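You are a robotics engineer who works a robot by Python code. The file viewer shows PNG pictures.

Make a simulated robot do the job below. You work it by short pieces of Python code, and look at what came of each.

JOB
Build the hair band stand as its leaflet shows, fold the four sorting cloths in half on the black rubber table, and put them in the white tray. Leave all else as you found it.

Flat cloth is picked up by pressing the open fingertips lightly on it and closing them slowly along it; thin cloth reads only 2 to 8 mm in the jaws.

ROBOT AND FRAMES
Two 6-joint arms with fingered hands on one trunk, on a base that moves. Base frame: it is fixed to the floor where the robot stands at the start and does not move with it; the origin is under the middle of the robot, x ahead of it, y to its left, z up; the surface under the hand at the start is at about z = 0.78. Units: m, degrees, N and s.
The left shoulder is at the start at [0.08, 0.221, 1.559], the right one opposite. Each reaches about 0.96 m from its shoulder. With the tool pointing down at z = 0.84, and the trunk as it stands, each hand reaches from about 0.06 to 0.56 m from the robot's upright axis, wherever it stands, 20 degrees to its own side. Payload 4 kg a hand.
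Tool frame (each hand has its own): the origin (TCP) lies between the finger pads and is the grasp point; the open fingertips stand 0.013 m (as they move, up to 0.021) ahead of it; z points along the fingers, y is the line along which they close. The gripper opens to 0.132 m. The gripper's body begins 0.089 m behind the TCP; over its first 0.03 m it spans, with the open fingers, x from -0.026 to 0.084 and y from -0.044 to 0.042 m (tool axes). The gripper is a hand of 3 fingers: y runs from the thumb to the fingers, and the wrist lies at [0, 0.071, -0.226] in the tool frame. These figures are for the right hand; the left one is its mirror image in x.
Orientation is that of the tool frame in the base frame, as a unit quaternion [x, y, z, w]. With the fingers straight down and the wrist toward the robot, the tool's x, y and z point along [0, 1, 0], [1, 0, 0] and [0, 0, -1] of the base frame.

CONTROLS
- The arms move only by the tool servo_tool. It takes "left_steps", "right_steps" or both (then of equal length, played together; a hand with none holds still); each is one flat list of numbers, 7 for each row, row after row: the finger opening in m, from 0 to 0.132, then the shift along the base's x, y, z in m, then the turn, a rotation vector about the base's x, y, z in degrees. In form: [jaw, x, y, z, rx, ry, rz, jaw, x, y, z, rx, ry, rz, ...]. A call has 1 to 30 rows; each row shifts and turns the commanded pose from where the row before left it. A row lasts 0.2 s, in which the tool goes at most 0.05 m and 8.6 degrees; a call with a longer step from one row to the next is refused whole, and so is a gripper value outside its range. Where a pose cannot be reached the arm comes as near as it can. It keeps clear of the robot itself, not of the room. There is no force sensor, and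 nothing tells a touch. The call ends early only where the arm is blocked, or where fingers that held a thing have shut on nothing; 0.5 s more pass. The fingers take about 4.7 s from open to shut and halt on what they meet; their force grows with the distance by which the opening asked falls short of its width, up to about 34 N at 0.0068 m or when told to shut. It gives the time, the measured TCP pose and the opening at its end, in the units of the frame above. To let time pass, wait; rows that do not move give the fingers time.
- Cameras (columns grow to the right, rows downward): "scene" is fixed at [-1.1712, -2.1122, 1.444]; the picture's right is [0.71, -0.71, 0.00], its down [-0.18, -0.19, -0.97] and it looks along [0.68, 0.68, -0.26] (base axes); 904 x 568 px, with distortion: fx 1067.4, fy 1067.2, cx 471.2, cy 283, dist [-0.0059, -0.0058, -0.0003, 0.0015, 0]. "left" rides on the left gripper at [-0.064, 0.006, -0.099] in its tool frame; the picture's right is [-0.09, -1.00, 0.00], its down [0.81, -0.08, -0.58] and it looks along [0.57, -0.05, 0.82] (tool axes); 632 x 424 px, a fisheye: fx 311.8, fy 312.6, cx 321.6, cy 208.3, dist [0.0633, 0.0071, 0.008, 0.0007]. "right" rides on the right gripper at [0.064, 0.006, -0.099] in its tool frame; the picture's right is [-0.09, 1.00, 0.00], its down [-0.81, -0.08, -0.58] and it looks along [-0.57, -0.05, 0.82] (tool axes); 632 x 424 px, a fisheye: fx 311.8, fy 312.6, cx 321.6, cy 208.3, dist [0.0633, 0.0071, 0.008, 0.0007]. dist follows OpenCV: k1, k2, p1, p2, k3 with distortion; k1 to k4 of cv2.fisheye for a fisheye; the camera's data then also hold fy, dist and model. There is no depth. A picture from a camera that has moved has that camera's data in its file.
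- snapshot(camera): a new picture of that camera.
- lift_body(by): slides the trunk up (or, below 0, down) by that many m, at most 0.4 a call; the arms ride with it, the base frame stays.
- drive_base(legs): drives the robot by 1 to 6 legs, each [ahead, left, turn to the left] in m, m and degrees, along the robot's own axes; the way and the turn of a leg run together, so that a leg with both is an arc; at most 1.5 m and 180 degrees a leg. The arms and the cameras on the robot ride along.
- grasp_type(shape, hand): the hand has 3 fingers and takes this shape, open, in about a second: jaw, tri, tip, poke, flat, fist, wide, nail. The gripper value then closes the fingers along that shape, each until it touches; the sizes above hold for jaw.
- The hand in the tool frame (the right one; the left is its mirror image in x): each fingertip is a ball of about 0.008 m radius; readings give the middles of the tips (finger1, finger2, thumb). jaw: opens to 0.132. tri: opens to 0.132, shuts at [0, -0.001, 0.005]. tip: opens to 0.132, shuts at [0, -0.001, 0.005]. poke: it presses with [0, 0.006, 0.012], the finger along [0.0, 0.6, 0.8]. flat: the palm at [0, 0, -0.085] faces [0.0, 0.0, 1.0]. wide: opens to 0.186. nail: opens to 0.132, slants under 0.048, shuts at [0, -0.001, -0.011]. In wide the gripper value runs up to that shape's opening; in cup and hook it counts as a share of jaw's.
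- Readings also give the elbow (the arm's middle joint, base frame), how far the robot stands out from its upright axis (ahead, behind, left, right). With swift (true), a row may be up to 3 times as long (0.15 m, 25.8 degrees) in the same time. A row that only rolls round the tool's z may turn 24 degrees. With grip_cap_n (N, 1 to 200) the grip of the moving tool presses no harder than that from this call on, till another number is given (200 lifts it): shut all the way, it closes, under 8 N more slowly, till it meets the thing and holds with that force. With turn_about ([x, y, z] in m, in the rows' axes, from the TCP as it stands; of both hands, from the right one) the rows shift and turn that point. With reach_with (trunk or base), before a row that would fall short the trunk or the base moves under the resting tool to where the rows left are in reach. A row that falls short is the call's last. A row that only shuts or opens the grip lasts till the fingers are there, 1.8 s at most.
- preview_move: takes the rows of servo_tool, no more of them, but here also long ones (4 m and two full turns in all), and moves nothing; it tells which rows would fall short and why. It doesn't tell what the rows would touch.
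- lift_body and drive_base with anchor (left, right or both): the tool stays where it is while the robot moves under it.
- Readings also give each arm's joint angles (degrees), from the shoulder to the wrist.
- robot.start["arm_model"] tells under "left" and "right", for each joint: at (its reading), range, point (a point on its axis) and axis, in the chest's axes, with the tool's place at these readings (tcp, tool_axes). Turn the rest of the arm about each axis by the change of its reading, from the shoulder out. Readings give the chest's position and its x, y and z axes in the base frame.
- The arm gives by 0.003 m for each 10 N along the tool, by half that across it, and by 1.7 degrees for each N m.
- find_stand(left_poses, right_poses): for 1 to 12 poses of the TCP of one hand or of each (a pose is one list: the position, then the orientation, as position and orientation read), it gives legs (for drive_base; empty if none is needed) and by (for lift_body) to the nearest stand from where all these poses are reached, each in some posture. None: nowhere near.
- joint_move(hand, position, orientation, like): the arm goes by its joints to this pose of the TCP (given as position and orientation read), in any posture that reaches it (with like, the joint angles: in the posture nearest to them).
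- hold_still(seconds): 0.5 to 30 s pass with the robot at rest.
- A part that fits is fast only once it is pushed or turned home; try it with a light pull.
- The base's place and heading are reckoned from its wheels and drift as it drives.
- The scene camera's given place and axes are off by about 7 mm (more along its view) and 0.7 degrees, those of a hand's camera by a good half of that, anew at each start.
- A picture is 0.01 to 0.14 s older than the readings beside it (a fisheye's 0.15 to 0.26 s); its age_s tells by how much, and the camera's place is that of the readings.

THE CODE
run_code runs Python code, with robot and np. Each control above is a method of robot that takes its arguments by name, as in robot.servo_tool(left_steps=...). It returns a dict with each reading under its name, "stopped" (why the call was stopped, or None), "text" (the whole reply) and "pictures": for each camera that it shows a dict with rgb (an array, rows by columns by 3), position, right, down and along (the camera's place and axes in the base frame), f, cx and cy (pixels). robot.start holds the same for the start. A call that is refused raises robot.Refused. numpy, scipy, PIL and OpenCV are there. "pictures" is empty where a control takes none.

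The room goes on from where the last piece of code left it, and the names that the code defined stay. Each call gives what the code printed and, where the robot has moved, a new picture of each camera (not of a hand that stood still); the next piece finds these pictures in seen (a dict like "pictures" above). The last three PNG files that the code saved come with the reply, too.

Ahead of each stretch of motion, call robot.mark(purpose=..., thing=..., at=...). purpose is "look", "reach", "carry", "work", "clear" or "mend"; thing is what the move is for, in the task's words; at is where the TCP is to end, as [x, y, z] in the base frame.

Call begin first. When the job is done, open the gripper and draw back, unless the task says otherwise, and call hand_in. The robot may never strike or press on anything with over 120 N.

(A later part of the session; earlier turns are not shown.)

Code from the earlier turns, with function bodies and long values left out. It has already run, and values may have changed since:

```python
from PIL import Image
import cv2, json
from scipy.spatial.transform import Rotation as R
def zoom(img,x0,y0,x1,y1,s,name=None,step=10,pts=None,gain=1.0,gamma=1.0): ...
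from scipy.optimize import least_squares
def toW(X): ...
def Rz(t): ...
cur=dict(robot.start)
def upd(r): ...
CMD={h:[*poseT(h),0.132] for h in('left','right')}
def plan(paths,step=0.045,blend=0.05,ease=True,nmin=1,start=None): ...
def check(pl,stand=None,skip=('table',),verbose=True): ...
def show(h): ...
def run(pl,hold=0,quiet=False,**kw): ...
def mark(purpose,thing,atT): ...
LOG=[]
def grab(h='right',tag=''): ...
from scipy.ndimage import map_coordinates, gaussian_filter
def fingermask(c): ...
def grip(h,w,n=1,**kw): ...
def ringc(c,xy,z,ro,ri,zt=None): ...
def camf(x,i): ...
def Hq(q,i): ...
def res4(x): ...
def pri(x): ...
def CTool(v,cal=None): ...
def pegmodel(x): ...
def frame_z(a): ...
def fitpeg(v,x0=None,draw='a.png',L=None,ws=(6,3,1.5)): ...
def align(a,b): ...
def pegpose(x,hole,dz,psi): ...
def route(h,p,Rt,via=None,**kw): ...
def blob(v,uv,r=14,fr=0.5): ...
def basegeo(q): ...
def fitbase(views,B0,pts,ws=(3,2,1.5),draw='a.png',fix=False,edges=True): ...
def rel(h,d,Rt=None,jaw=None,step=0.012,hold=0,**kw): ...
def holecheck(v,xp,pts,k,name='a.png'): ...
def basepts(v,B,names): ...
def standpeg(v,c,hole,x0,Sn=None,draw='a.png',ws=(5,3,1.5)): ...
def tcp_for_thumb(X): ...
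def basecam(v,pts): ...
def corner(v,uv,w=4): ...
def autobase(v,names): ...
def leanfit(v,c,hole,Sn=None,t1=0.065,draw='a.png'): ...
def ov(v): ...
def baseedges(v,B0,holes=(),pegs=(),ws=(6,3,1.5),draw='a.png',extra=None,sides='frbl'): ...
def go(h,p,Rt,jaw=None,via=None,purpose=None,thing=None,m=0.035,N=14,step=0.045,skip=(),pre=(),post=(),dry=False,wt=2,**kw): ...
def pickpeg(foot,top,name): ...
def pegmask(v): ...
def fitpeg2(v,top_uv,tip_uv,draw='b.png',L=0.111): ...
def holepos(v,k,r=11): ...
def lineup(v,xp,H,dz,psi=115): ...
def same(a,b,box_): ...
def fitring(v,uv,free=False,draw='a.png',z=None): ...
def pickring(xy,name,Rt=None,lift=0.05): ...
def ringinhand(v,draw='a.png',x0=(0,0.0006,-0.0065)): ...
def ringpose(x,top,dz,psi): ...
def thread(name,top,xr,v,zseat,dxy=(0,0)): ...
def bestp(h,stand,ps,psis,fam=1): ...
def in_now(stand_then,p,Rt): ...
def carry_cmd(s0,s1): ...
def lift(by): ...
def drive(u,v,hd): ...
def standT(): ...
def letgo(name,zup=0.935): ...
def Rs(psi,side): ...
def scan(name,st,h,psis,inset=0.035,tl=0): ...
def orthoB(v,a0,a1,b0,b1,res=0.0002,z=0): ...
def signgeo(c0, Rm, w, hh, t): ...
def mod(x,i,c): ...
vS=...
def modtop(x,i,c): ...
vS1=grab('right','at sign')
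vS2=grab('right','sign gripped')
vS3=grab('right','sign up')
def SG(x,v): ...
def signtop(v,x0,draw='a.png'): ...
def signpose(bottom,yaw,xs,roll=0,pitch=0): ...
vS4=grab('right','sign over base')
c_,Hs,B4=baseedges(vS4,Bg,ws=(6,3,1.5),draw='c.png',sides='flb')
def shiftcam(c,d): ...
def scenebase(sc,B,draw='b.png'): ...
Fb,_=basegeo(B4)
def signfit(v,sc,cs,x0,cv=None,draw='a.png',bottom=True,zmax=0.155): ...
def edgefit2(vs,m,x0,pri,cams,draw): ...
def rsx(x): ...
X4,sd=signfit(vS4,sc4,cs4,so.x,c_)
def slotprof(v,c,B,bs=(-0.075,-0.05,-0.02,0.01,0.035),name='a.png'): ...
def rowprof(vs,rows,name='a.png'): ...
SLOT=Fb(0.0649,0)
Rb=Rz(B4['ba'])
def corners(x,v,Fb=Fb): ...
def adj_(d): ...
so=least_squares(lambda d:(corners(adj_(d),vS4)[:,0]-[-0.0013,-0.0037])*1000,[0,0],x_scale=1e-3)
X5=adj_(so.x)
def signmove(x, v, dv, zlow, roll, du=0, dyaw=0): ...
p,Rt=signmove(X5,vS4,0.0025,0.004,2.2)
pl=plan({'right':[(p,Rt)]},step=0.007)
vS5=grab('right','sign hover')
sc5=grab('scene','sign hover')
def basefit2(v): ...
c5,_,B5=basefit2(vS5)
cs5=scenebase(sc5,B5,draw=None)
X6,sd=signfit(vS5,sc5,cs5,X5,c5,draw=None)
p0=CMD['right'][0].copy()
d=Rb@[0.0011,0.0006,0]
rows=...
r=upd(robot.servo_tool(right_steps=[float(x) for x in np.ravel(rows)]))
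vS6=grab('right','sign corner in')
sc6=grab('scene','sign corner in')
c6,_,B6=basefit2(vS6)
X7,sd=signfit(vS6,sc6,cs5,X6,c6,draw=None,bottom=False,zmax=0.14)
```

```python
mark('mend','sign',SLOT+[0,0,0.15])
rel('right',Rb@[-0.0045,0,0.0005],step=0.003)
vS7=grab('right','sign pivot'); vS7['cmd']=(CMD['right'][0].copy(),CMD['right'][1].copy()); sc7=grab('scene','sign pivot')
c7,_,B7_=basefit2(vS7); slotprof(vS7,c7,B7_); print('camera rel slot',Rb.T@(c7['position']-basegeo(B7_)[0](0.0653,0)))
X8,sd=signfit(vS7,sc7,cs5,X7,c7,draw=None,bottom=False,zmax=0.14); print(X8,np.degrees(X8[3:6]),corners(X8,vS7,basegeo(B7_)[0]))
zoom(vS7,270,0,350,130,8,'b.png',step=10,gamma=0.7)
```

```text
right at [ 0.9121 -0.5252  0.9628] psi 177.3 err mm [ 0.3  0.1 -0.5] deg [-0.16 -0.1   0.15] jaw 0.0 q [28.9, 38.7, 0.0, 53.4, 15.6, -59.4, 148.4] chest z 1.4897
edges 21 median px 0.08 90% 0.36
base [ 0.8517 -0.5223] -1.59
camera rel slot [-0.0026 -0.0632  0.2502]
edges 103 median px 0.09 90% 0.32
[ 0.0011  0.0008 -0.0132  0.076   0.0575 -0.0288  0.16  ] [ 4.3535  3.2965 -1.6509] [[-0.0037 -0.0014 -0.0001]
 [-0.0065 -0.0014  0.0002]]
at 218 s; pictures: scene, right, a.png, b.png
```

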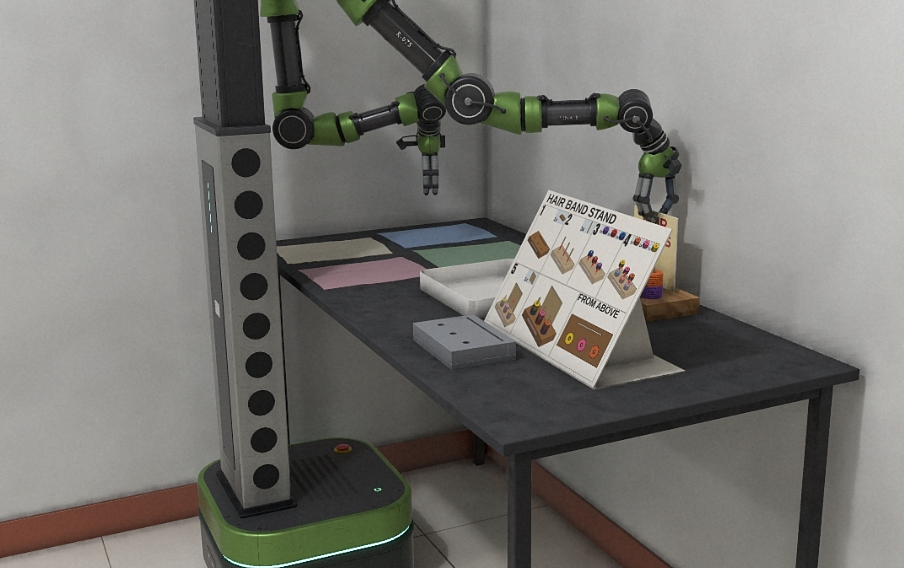

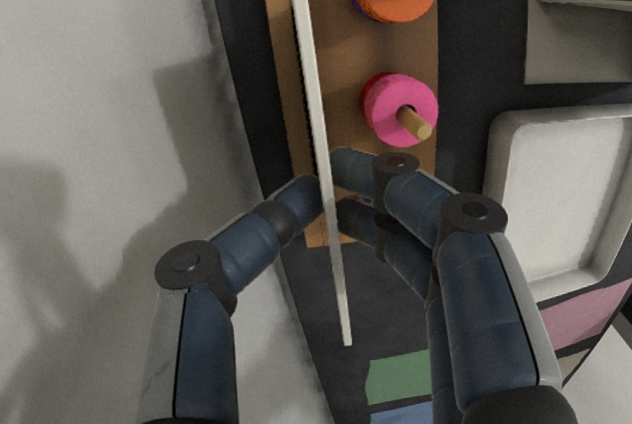

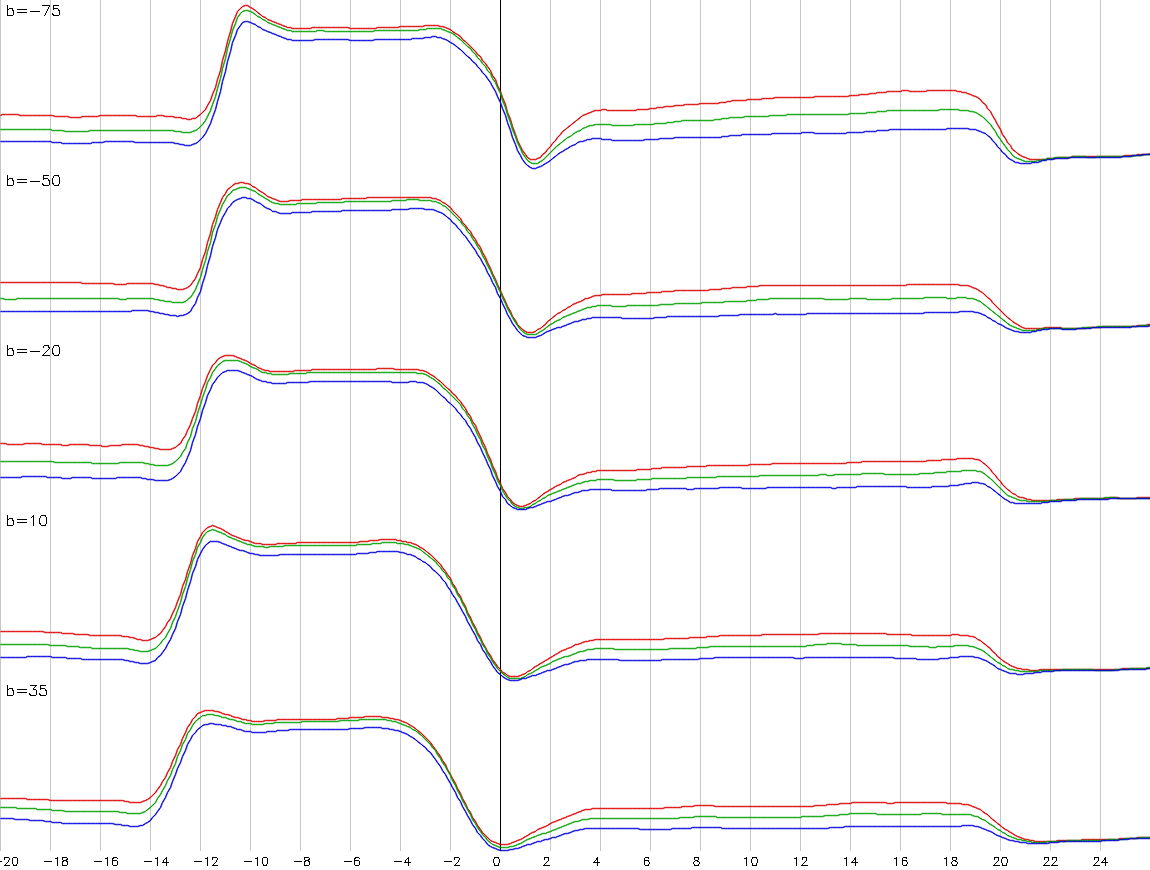

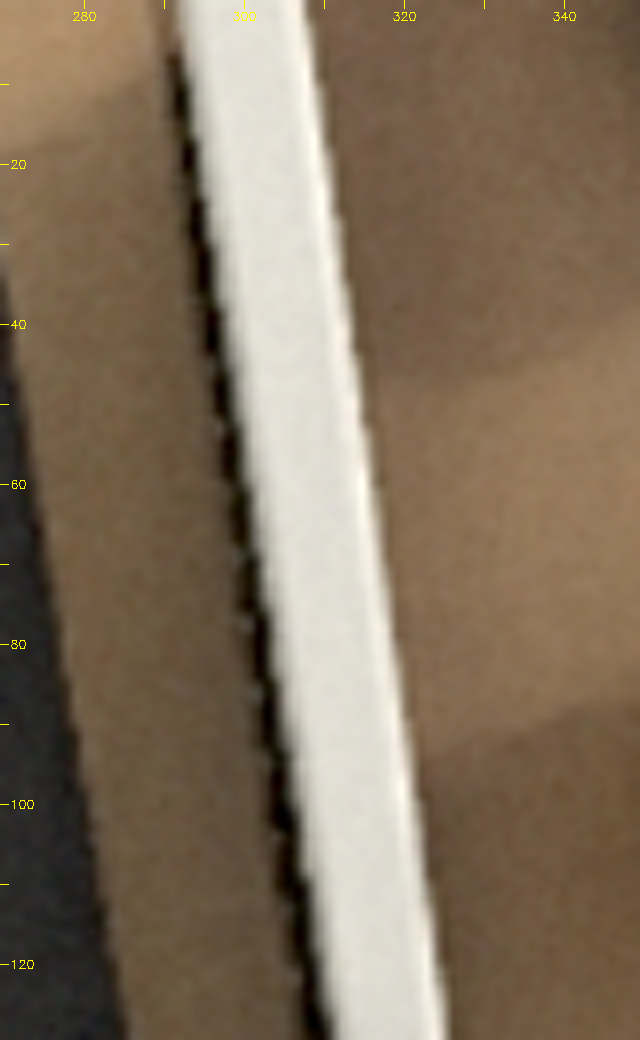

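```python
B4=dict(B4); B4['h2']=(B4['h2']+B5['h2']+B7_['h2'])/3; B4['ba']=np.radians(-1.5); Fb,_=basegeo(B4); SLOT=Fb(0.0649,0); Rb=Rz(B4['ba'])
print(corners(X8,vS7,Fb))
pA,RA=signmove(X8,vS7,0.004,0.002,4.0,du=-0.0018)
pA=pA+[0,0,0.0005]; print(pA-CMD['right'][0])
mark('mend','sign',SLOT+[0,0,0.145])
pl=plan({'right':[(CMD['right'][0]+[0,0,0.003],),(pA,RA)]},step=0.009,blend=0.001); run(pl)
vS8=grab('right','sign hover2'); vS8['cmd']=(CMD['right'][0].copy(),CMD['right'][1].copy()); sc8=grab('scene','sign hover2')
c8,_,B8=basefit2(vS8); slotprof(vS8,c8,B8)
X9,sd=signfit(vS8,sc8,cs5,X8,c8,draw=None,bottom=False,zmax=0.15); print(X9,np.degrees(X9[3:6]),corners(X9,vS8,basegeo(B8)[0]))
zoom(sc8,645,255,705,315,10,'b.png',step=10)
```

```text
[[-0.0036 -0.0017 -0.0001]
 [-0.0061 -0.0017  0.0002]]
[ 0.0023 -0.0043  0.0077]
right at [ 0.9149 -0.5301  0.9697] psi 176.6 err mm [ 0.8 -0.5 -1.3] deg [-0.08 -0.21  0.08] jaw 0.0 q [30.4, 41.1, 0.0, 50.3, 19.2, -60.5, 148.2] chest z 1.4897
edges 17 median px 0.08 90% 0.28
base [ 0.8525 -0.5205] -1.66
edges 102 median px 0.09 90% 0.35
[ 0.0012  0.0006 -0.0132  0.0541  0.0414 -0.0276  0.16  ] [ 3.1024  2.3733 -1.5826] [[-0.0052  0.005   0.0004]
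 [-0.005   0.0044  0.0144]]
at 219 s; pictures: scene, right, a.png, b.png
```

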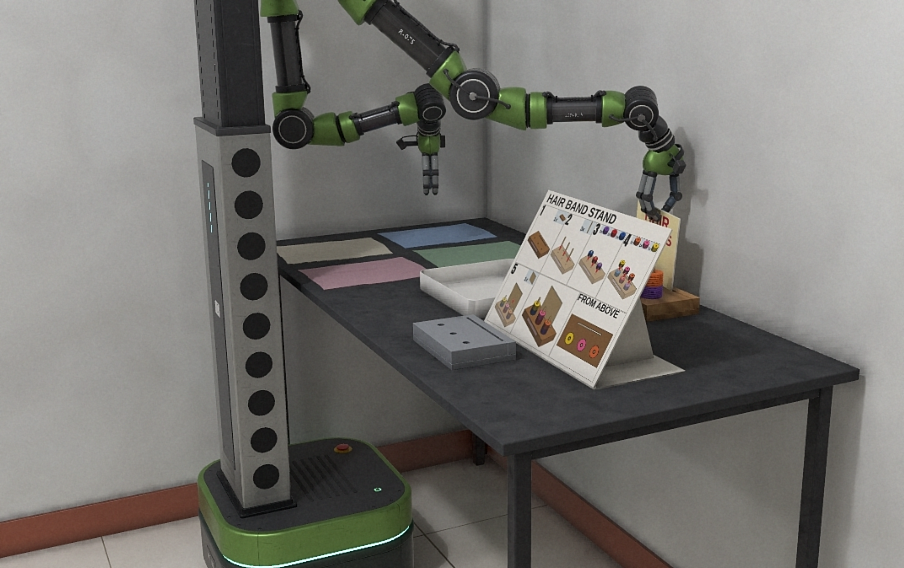

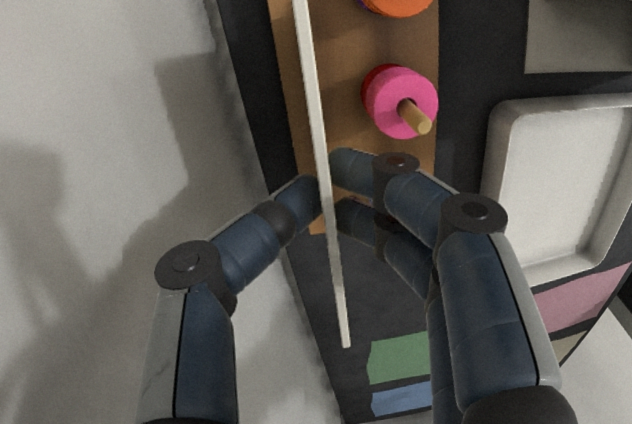

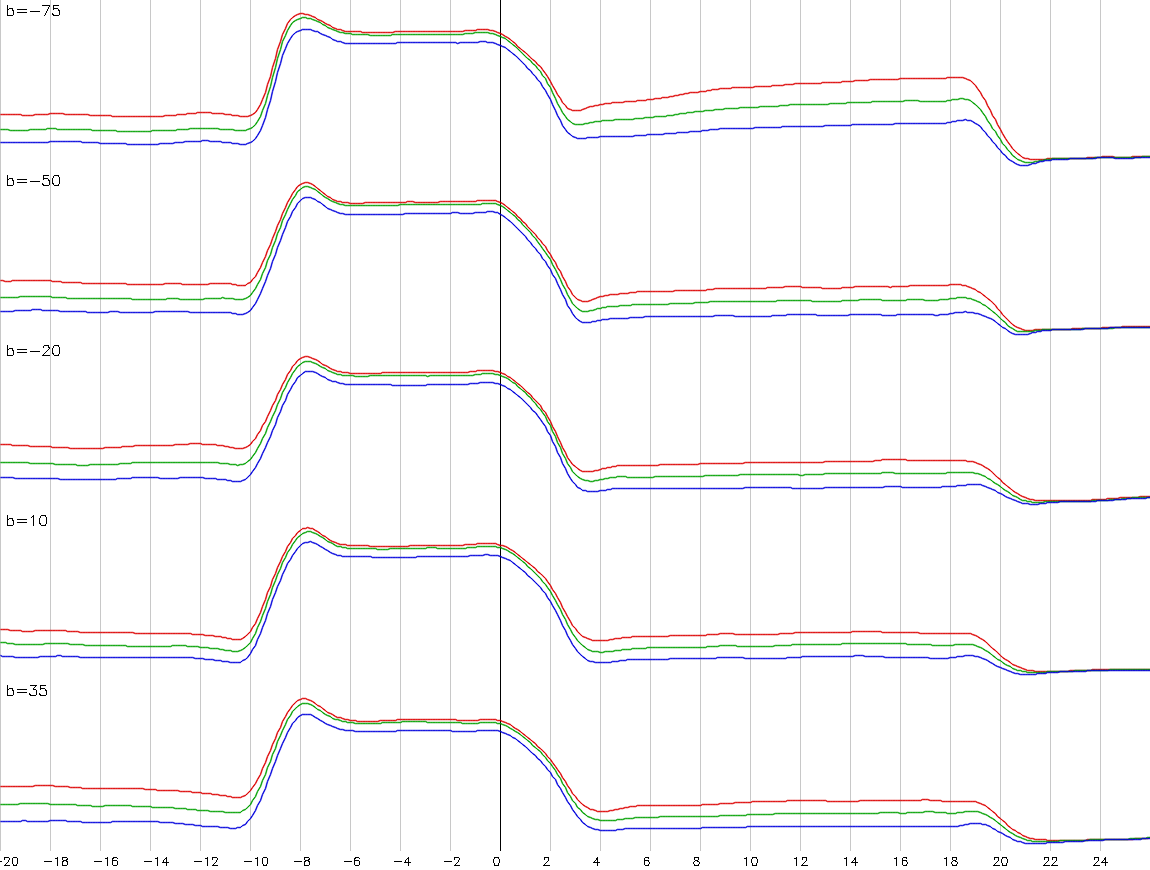

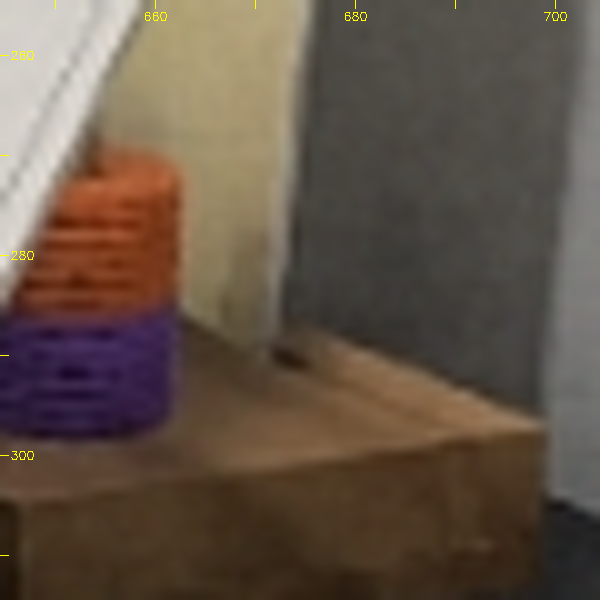

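```python
def rawrows(h,ds,jaw,**kw):
    r=upd(robot.servo_tool(**{h+'_steps':[float(x) for d in ds for x in np.r_[jaw,toW(np.array(d[:3])),toW(np.array(d[3:6])) if len(d)>3 else np.zeros(3)]]},**kw))
    for d in ds:
        CMD[h][0]=CMD[h][0]+np.array(d[:3])
        if len(d)>3: CMD[h][1]=R.from_rotvec(np.radians(d[3:6])).as_matrix()@CMD[h][1]
    show(h); print(r['stopped']); return r
def signlook(tag,x0,zmax=0.14):
    v=grab('right',tag); v['cmd']=(CMD['right'][0].copy(),CMD['right'][1].copy()); s_=grab('scene',tag)
    c,_,B=basefit2(v); slotprof(v,c,B); cs=scenebase(s_,B,draw=None)
    x,sd=signfit(v,s_,cs,x0,c,draw=None,bottom=False,zmax=zmax); print(x,np.degrees(x[3:6])); print('corners mm',corners(x,v,basegeo(B)[0])*1000)
    F,Rm=SG(x,v); print('euler',R.from_matrix(Rz(B['ba']).T@Rm).as_euler('xyz',degrees=True))
    zoom(s_,645,255,705,315,10,'b.png',step=10); return v,s_,x,B
rawrows('right',[Rb@[0.001,0,-0.0012]]+[Rb@[0.0013,0,-0.0006]]*5,0)
vS9,sc9,X10,B9=signlook('sign slide',X9)
```

```text
right at [ 0.9224 -0.5303  0.9667] psi 176.6 err mm [ 0.8 -0.5 -0.1] deg [-0.1  -0.05  0.08] jaw 0.0 q [30.1, 43.0, 0.0, 46.2, 19.4, -58.5, 147.7] chest z 1.4897
None
edges 31 median px 0.09 90% 0.33
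base [ 0.8523 -0.5222] -1.38
edges 61 median px 0.18 90% 0.46
scene offset [-0.1651 -0.8148] [0.1433 0.0854]
edges 91 median px 0.16 90% 0.68
[ 0.0062  0.0014 -0.0164  0.0452  0.0371 -0.0126  0.16  ] [ 2.5923  2.1238 -0.7197]
corners mm [[-1.6368  1.9707  0.4032]
 [ 2.0097  1.2757 14.935 ]]
euler [ 5.2136  1.813  -1.1454]
at 220 s; pictures: scene, right, a.png, b.png
```

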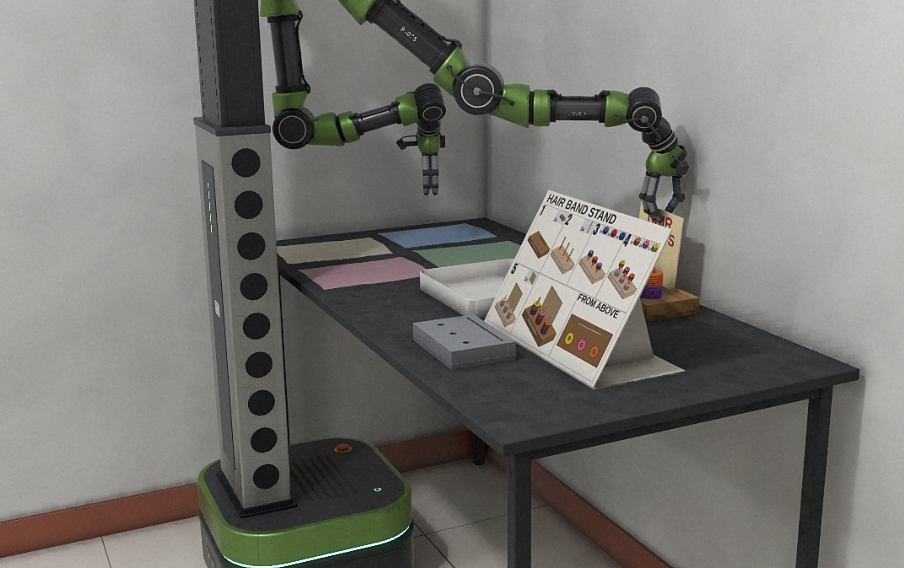

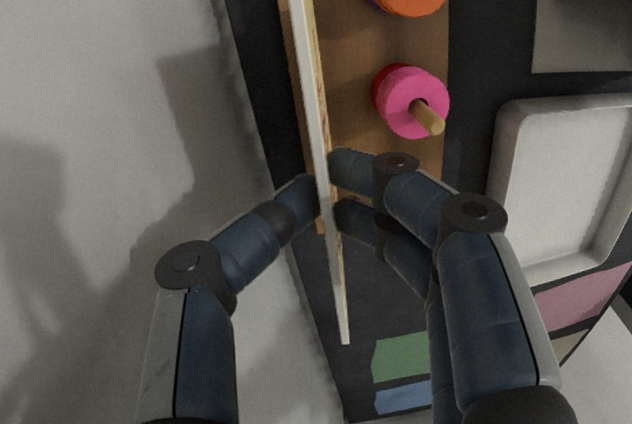

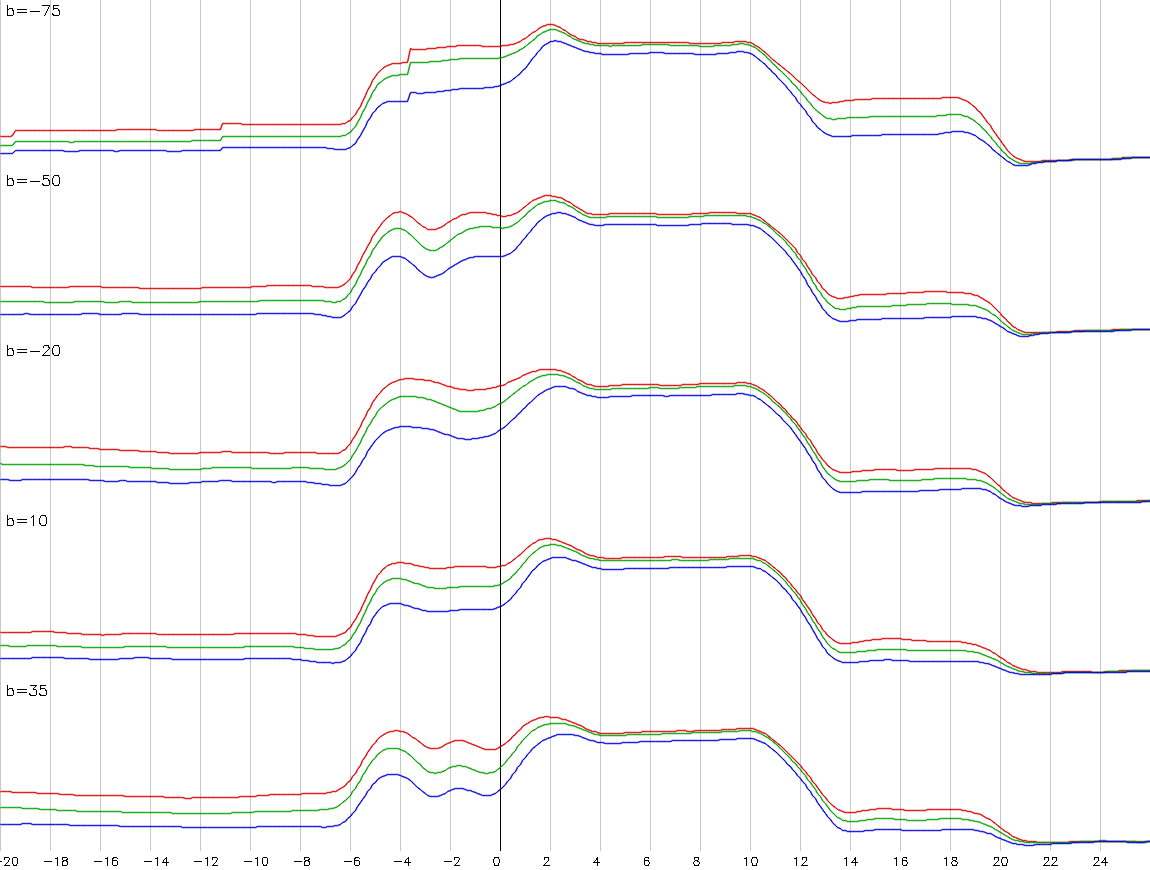

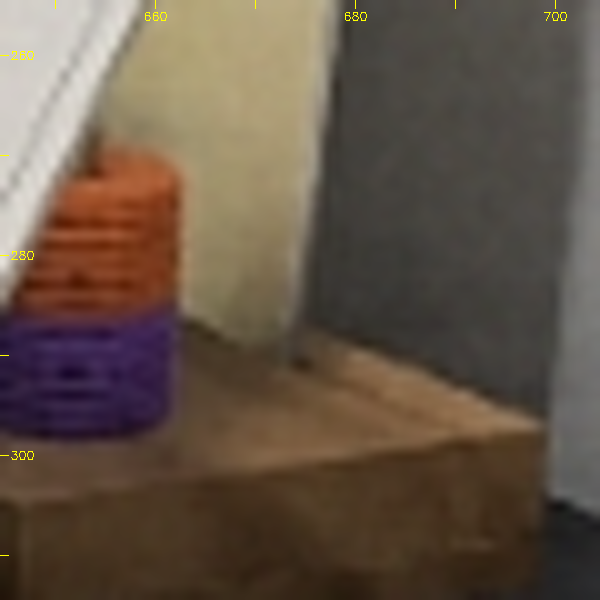

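```python
rawrows('right',[Rb@[0.0005,0,0.001],Rb@[0.0005,0,0.001]],0)
def signlook2(tag):
    v=grab('right',tag); v['cmd']=(CMD['right'][0].copy(),CMD['right'][1].copy()); s_=grab('scene',tag)
    m=fingermask(v).astype(np.uint8); cv2.fillPoly(m,[np.int32([(286,0),(322,0),(356,355),(335,355),(314,200)]),np.int32([(345,0),(455,0),(455,155),(355,155)])],1); v['mask']=m>0
    c,_,B=baseedges(v,B4,ws=(4,2,1.5),draw=None,sides='flb'); slotprof(v,c,B,bs=(-0.068,-0.05,-0.02,0.01,0.035)); print('camera rel slot',Rb.T@(c['position']-basegeo(B)[0](0.0653,0)))
    zoom(s_,645,255,705,315,10,'b.png',step=10); return v,s_,c,B
vSa,sca,ca,Ba=signlook2('sign unload')
```

```text
right at [ 0.923  -0.5303  0.967 ] psi 176.6 err mm [ 0.4 -0.5 -1.8] deg [-0.03  0.05  0.08] jaw 0.0 q [30.0, 43.1, 0.0, 46.1, 19.4, -58.5, 147.8] chest z 1.4897
None
edges 18 median px 0.11 90% 0.21
base [ 0.8522 -0.5221] -1.44
camera rel slot [ 0.0068 -0.0753  0.25  ]
at 221 s; pictures: scene, a.png, b.png
```

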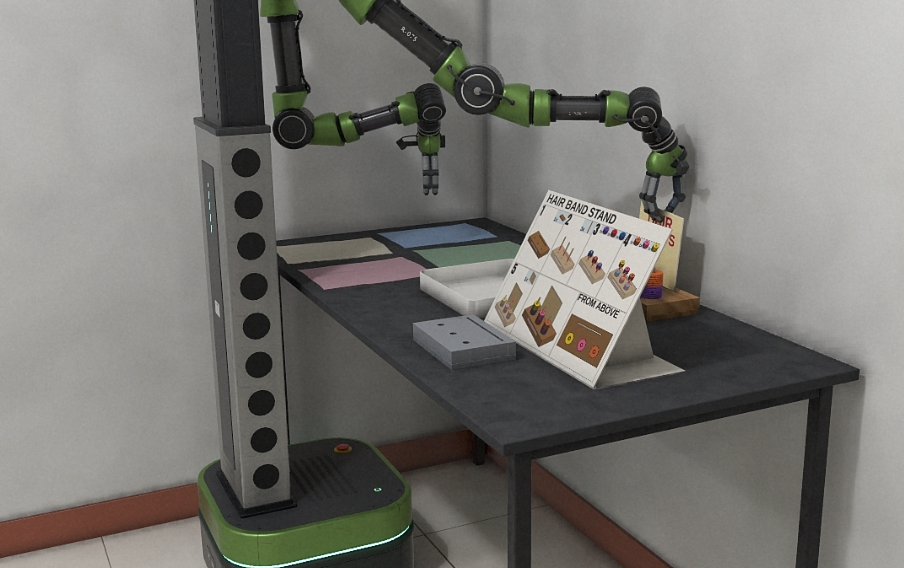

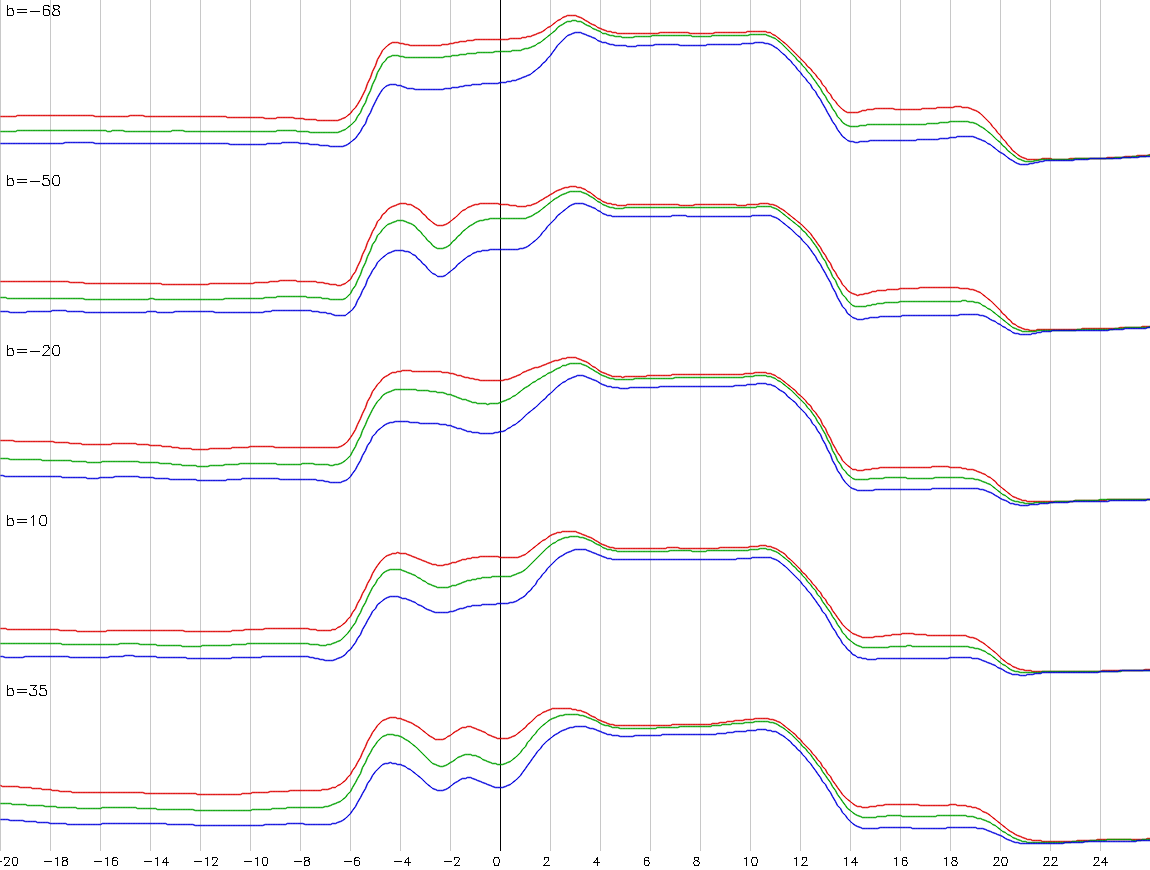

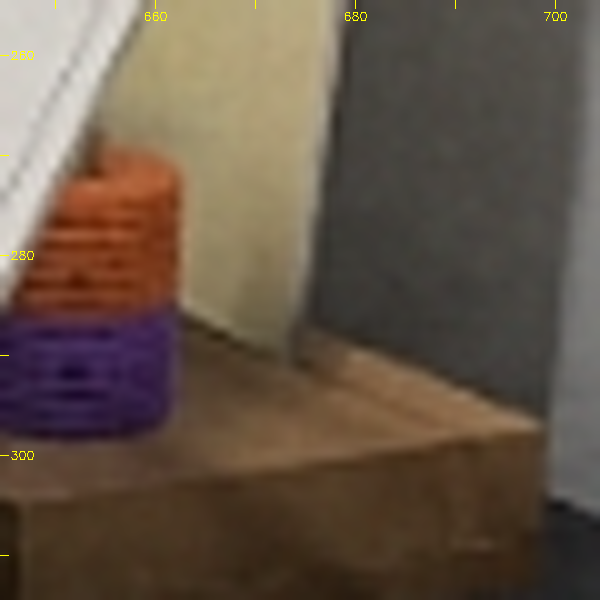

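```python
rawrows('right',[Rb@[0.0,0,0.002],Rb@[0.0012,0,0.001],Rb@[0.0013,0,0.0]],0)
vSa,sca,ca,Ba=signlook2('sign hover3')
```

```text
right at [ 0.9257 -0.5302  0.9704] psi 176.6 err mm [ 0.5 -0.4 -1.4] deg [-0.03  0.05  0.08] jaw 0.0 q [29.9, 43.6, 0.0, 45.8, 19.3, -58.7, 148.0] chest z 1.4897
None
edges 16 median px 0.16 90% 0.39
base [ 0.8518 -0.5221] -1.51
camera rel slot [ 0.0096 -0.0753  0.2532]
at 222 s; pictures: scene, right, a.png, b.png
```

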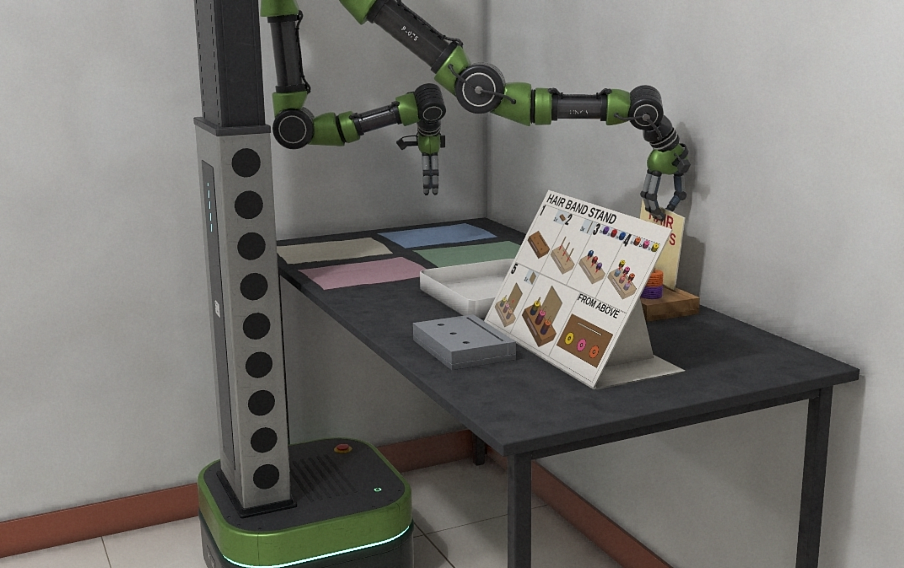

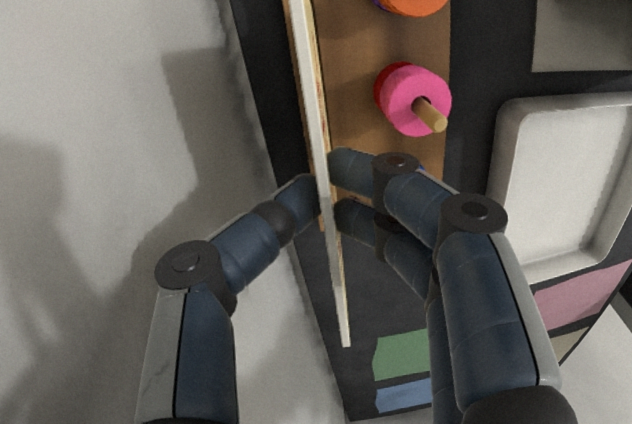

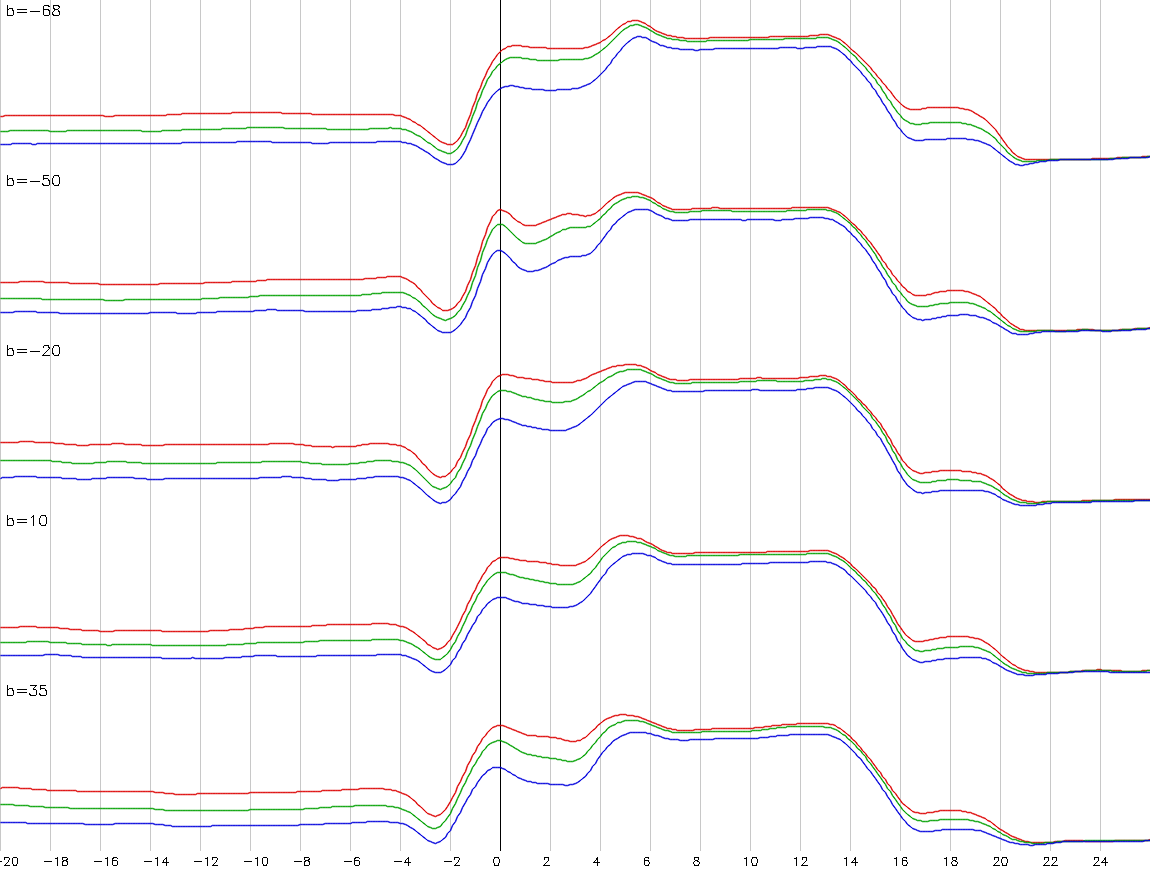

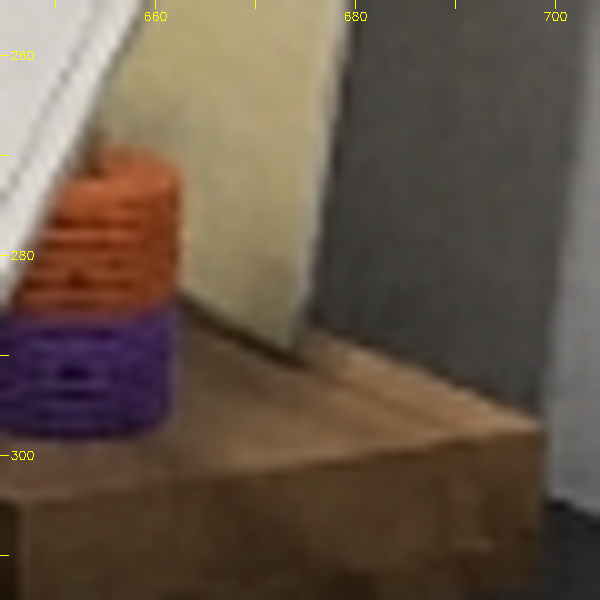

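```python
mark('carry','sign',SLOT+[0,0,0.12])
rawrows('right',[Rb@[-0.0015,0,-0.001]],0)
vSa,sca,ca,Ba=signlook2('sign hover4')
```

```text
right at [ 0.9246 -0.5302  0.97  ] psi 176.6 err mm [ 1.  -0.3 -0.8] deg [-0.01 -0.12  0.08] jaw 0.0 q [30.0, 43.3, 0.0, 46.3, 19.3, -58.8, 148.0] chest z 1.4897
None
edges 16 median px 0.21 90% 0.28
base [ 0.851  -0.5221] -1.49
camera rel slot [ 0.0094 -0.0751  0.253 ]
at 222 s; pictures: scene, a.png, b.png
```

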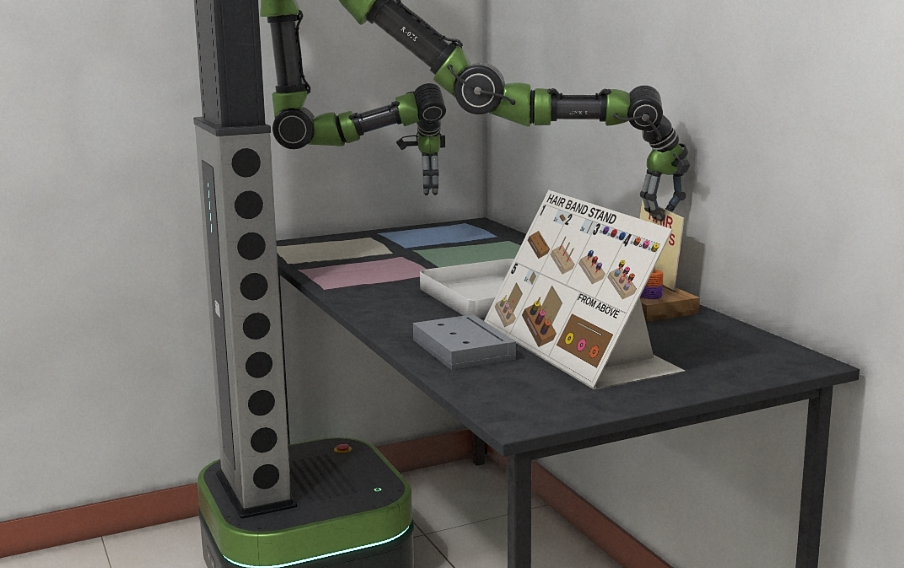

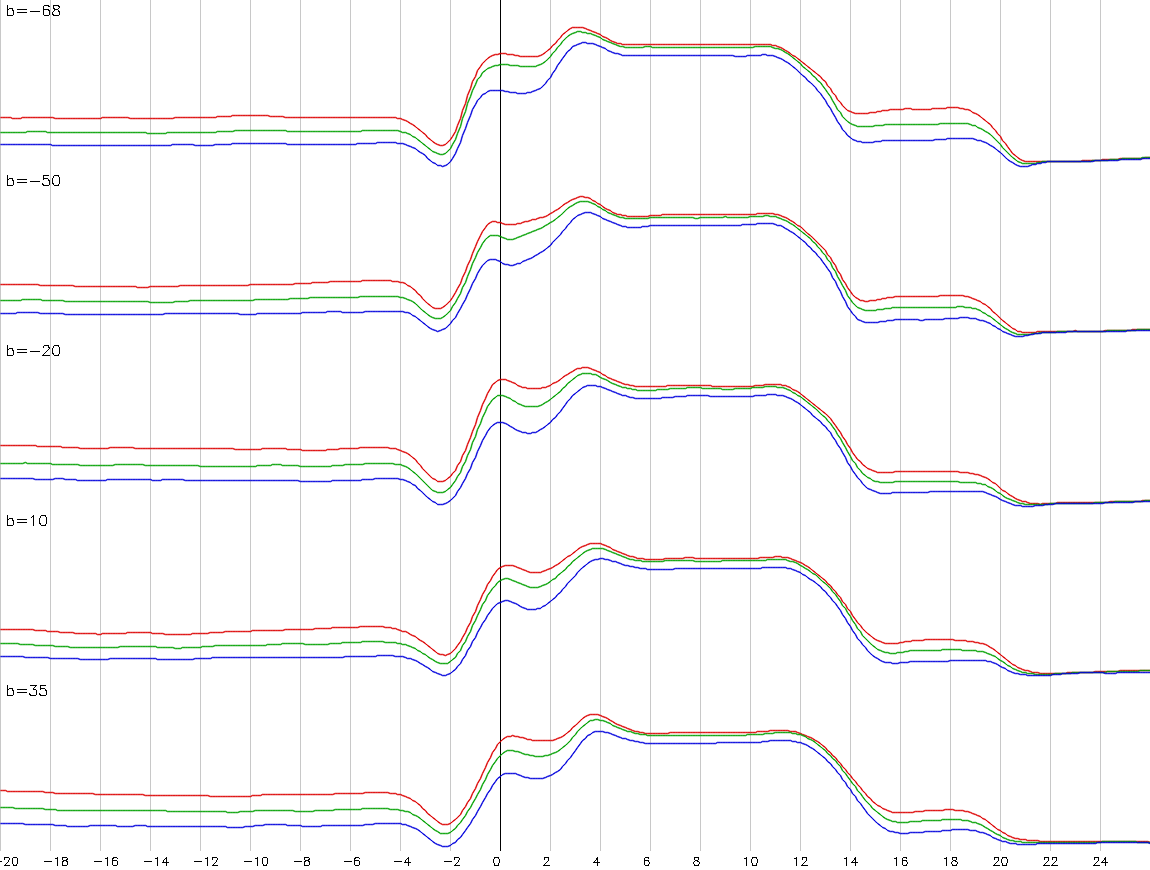

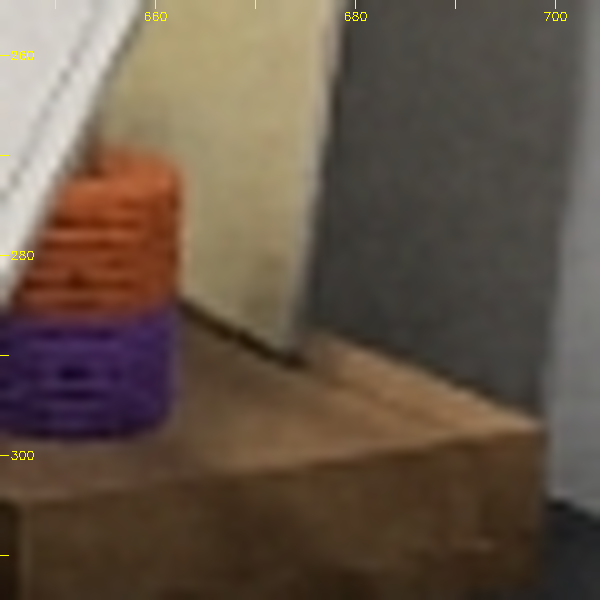

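```python
r=robot.snapshot(camera='right'); print(r['text'][:300]); print({k:v for k,v in r['pictures']['right'].items() if k in('age_s',)})
print([ (l['tag'],l.get('age_s')) for l in LOG[-8:]], cur.get('time'), [k for k in cur])
vSb,scb,cb,Bb=signlook2('sign hover4b')
```

```text
taken
{'age_s': 0.157}
[('sign slide', 0.159), ('sign slide', 0.027), ('sign unload', 0.159), ('sign unload', 0.027), ('sign hover3', 0.175), ('sign hover3', 0.042), ('sign hover4', 0.157), ('sign hover4', 0.025)] None ['stopped', 'text', 't', 'left_position', 'left_orientation', 'left_gripper_width', 'left_shape', 'left_fingertips', 'left_joint angles', 'left_elbow', 'right_position', 'right_orientation', 'right_gripper_width', 'right_shape', 'right_fingertips', 'right_joint angles', 'right_elbow', 'trunk travel left (down, up)', 'robot x, y, heading', 'stands out', 'chest position', 'chest axes', 'pictures', 'arm_model', "left joints allow a turn about the tool's z of", "right joints allow a turn about the tool's z of", 'stopped in row 5 (right hand)']
edges 16 median px 0.21 90% 0.33
base [ 0.851  -0.5221] -1.47
camera rel slot [ 0.0094 -0.0751  0.253 ]
at 222 s; pictures: a.png, b.png
```

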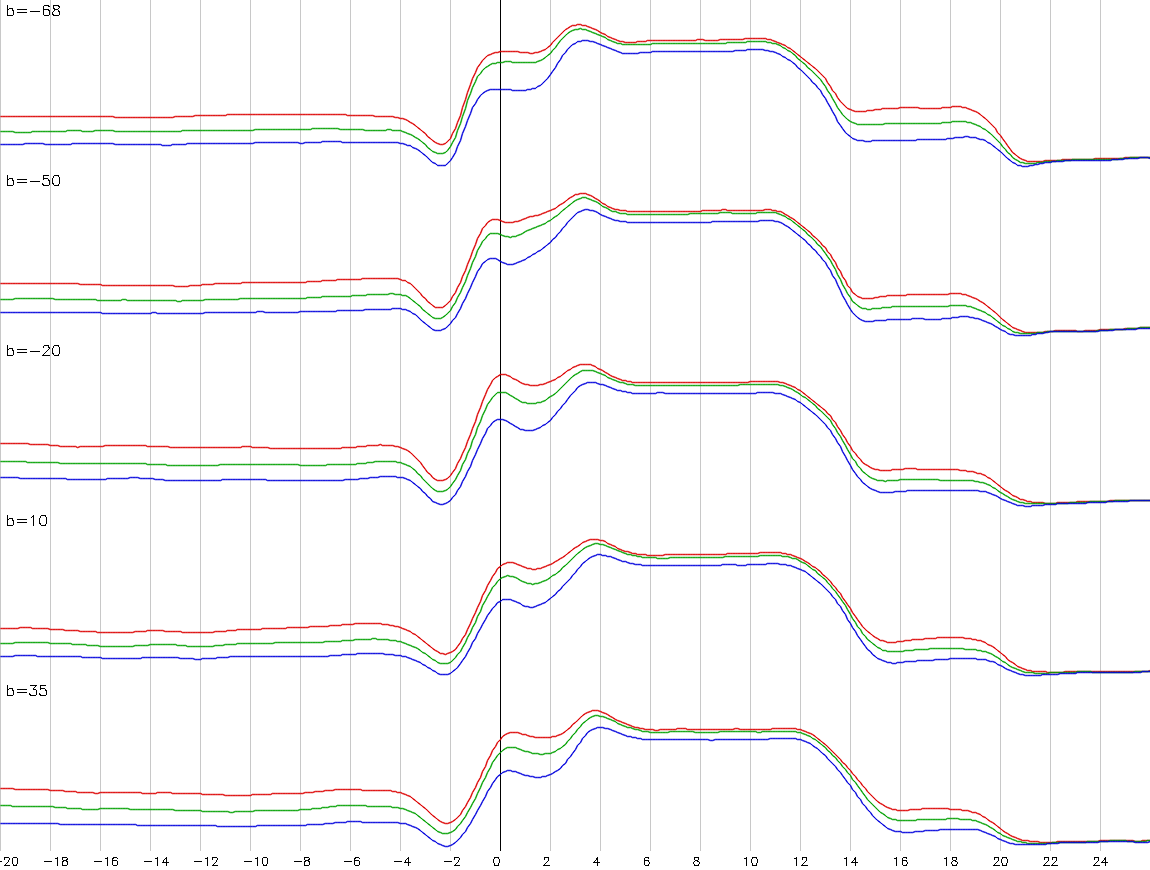

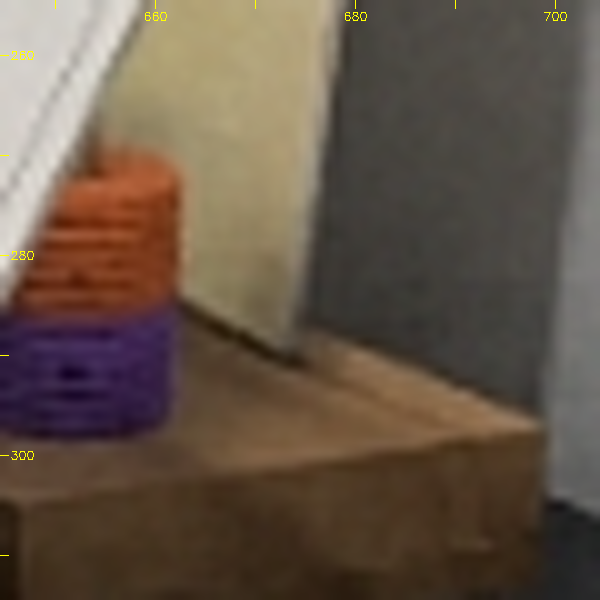

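```python
rawrows('right',[Rb@[-0.0019,0,-0.0008],Rb@[-0.0003,0,-0.003],Rb@[-0.0003,0,-0.003]],0)
vSb,scb,cb,Bb=signlook2('sign in?')
```

```text
right at [ 0.9224 -0.5287  0.9655] psi 176.6 err mm [1.3 1.1 1.5] deg [-0.1  -0.05  0.08] jaw 0.0 q [30.0, 43.0, 0.0, 45.8, 19.5, -58.1, 147.6] chest z 1.4898
None
edges 17 median px 0.11 90% 0.25
base [ 0.8517 -0.5221] -1.36
camera rel slot [ 0.0065 -0.0739  0.2486]
at 223 s; pictures: scene, right, a.png, b.png
```

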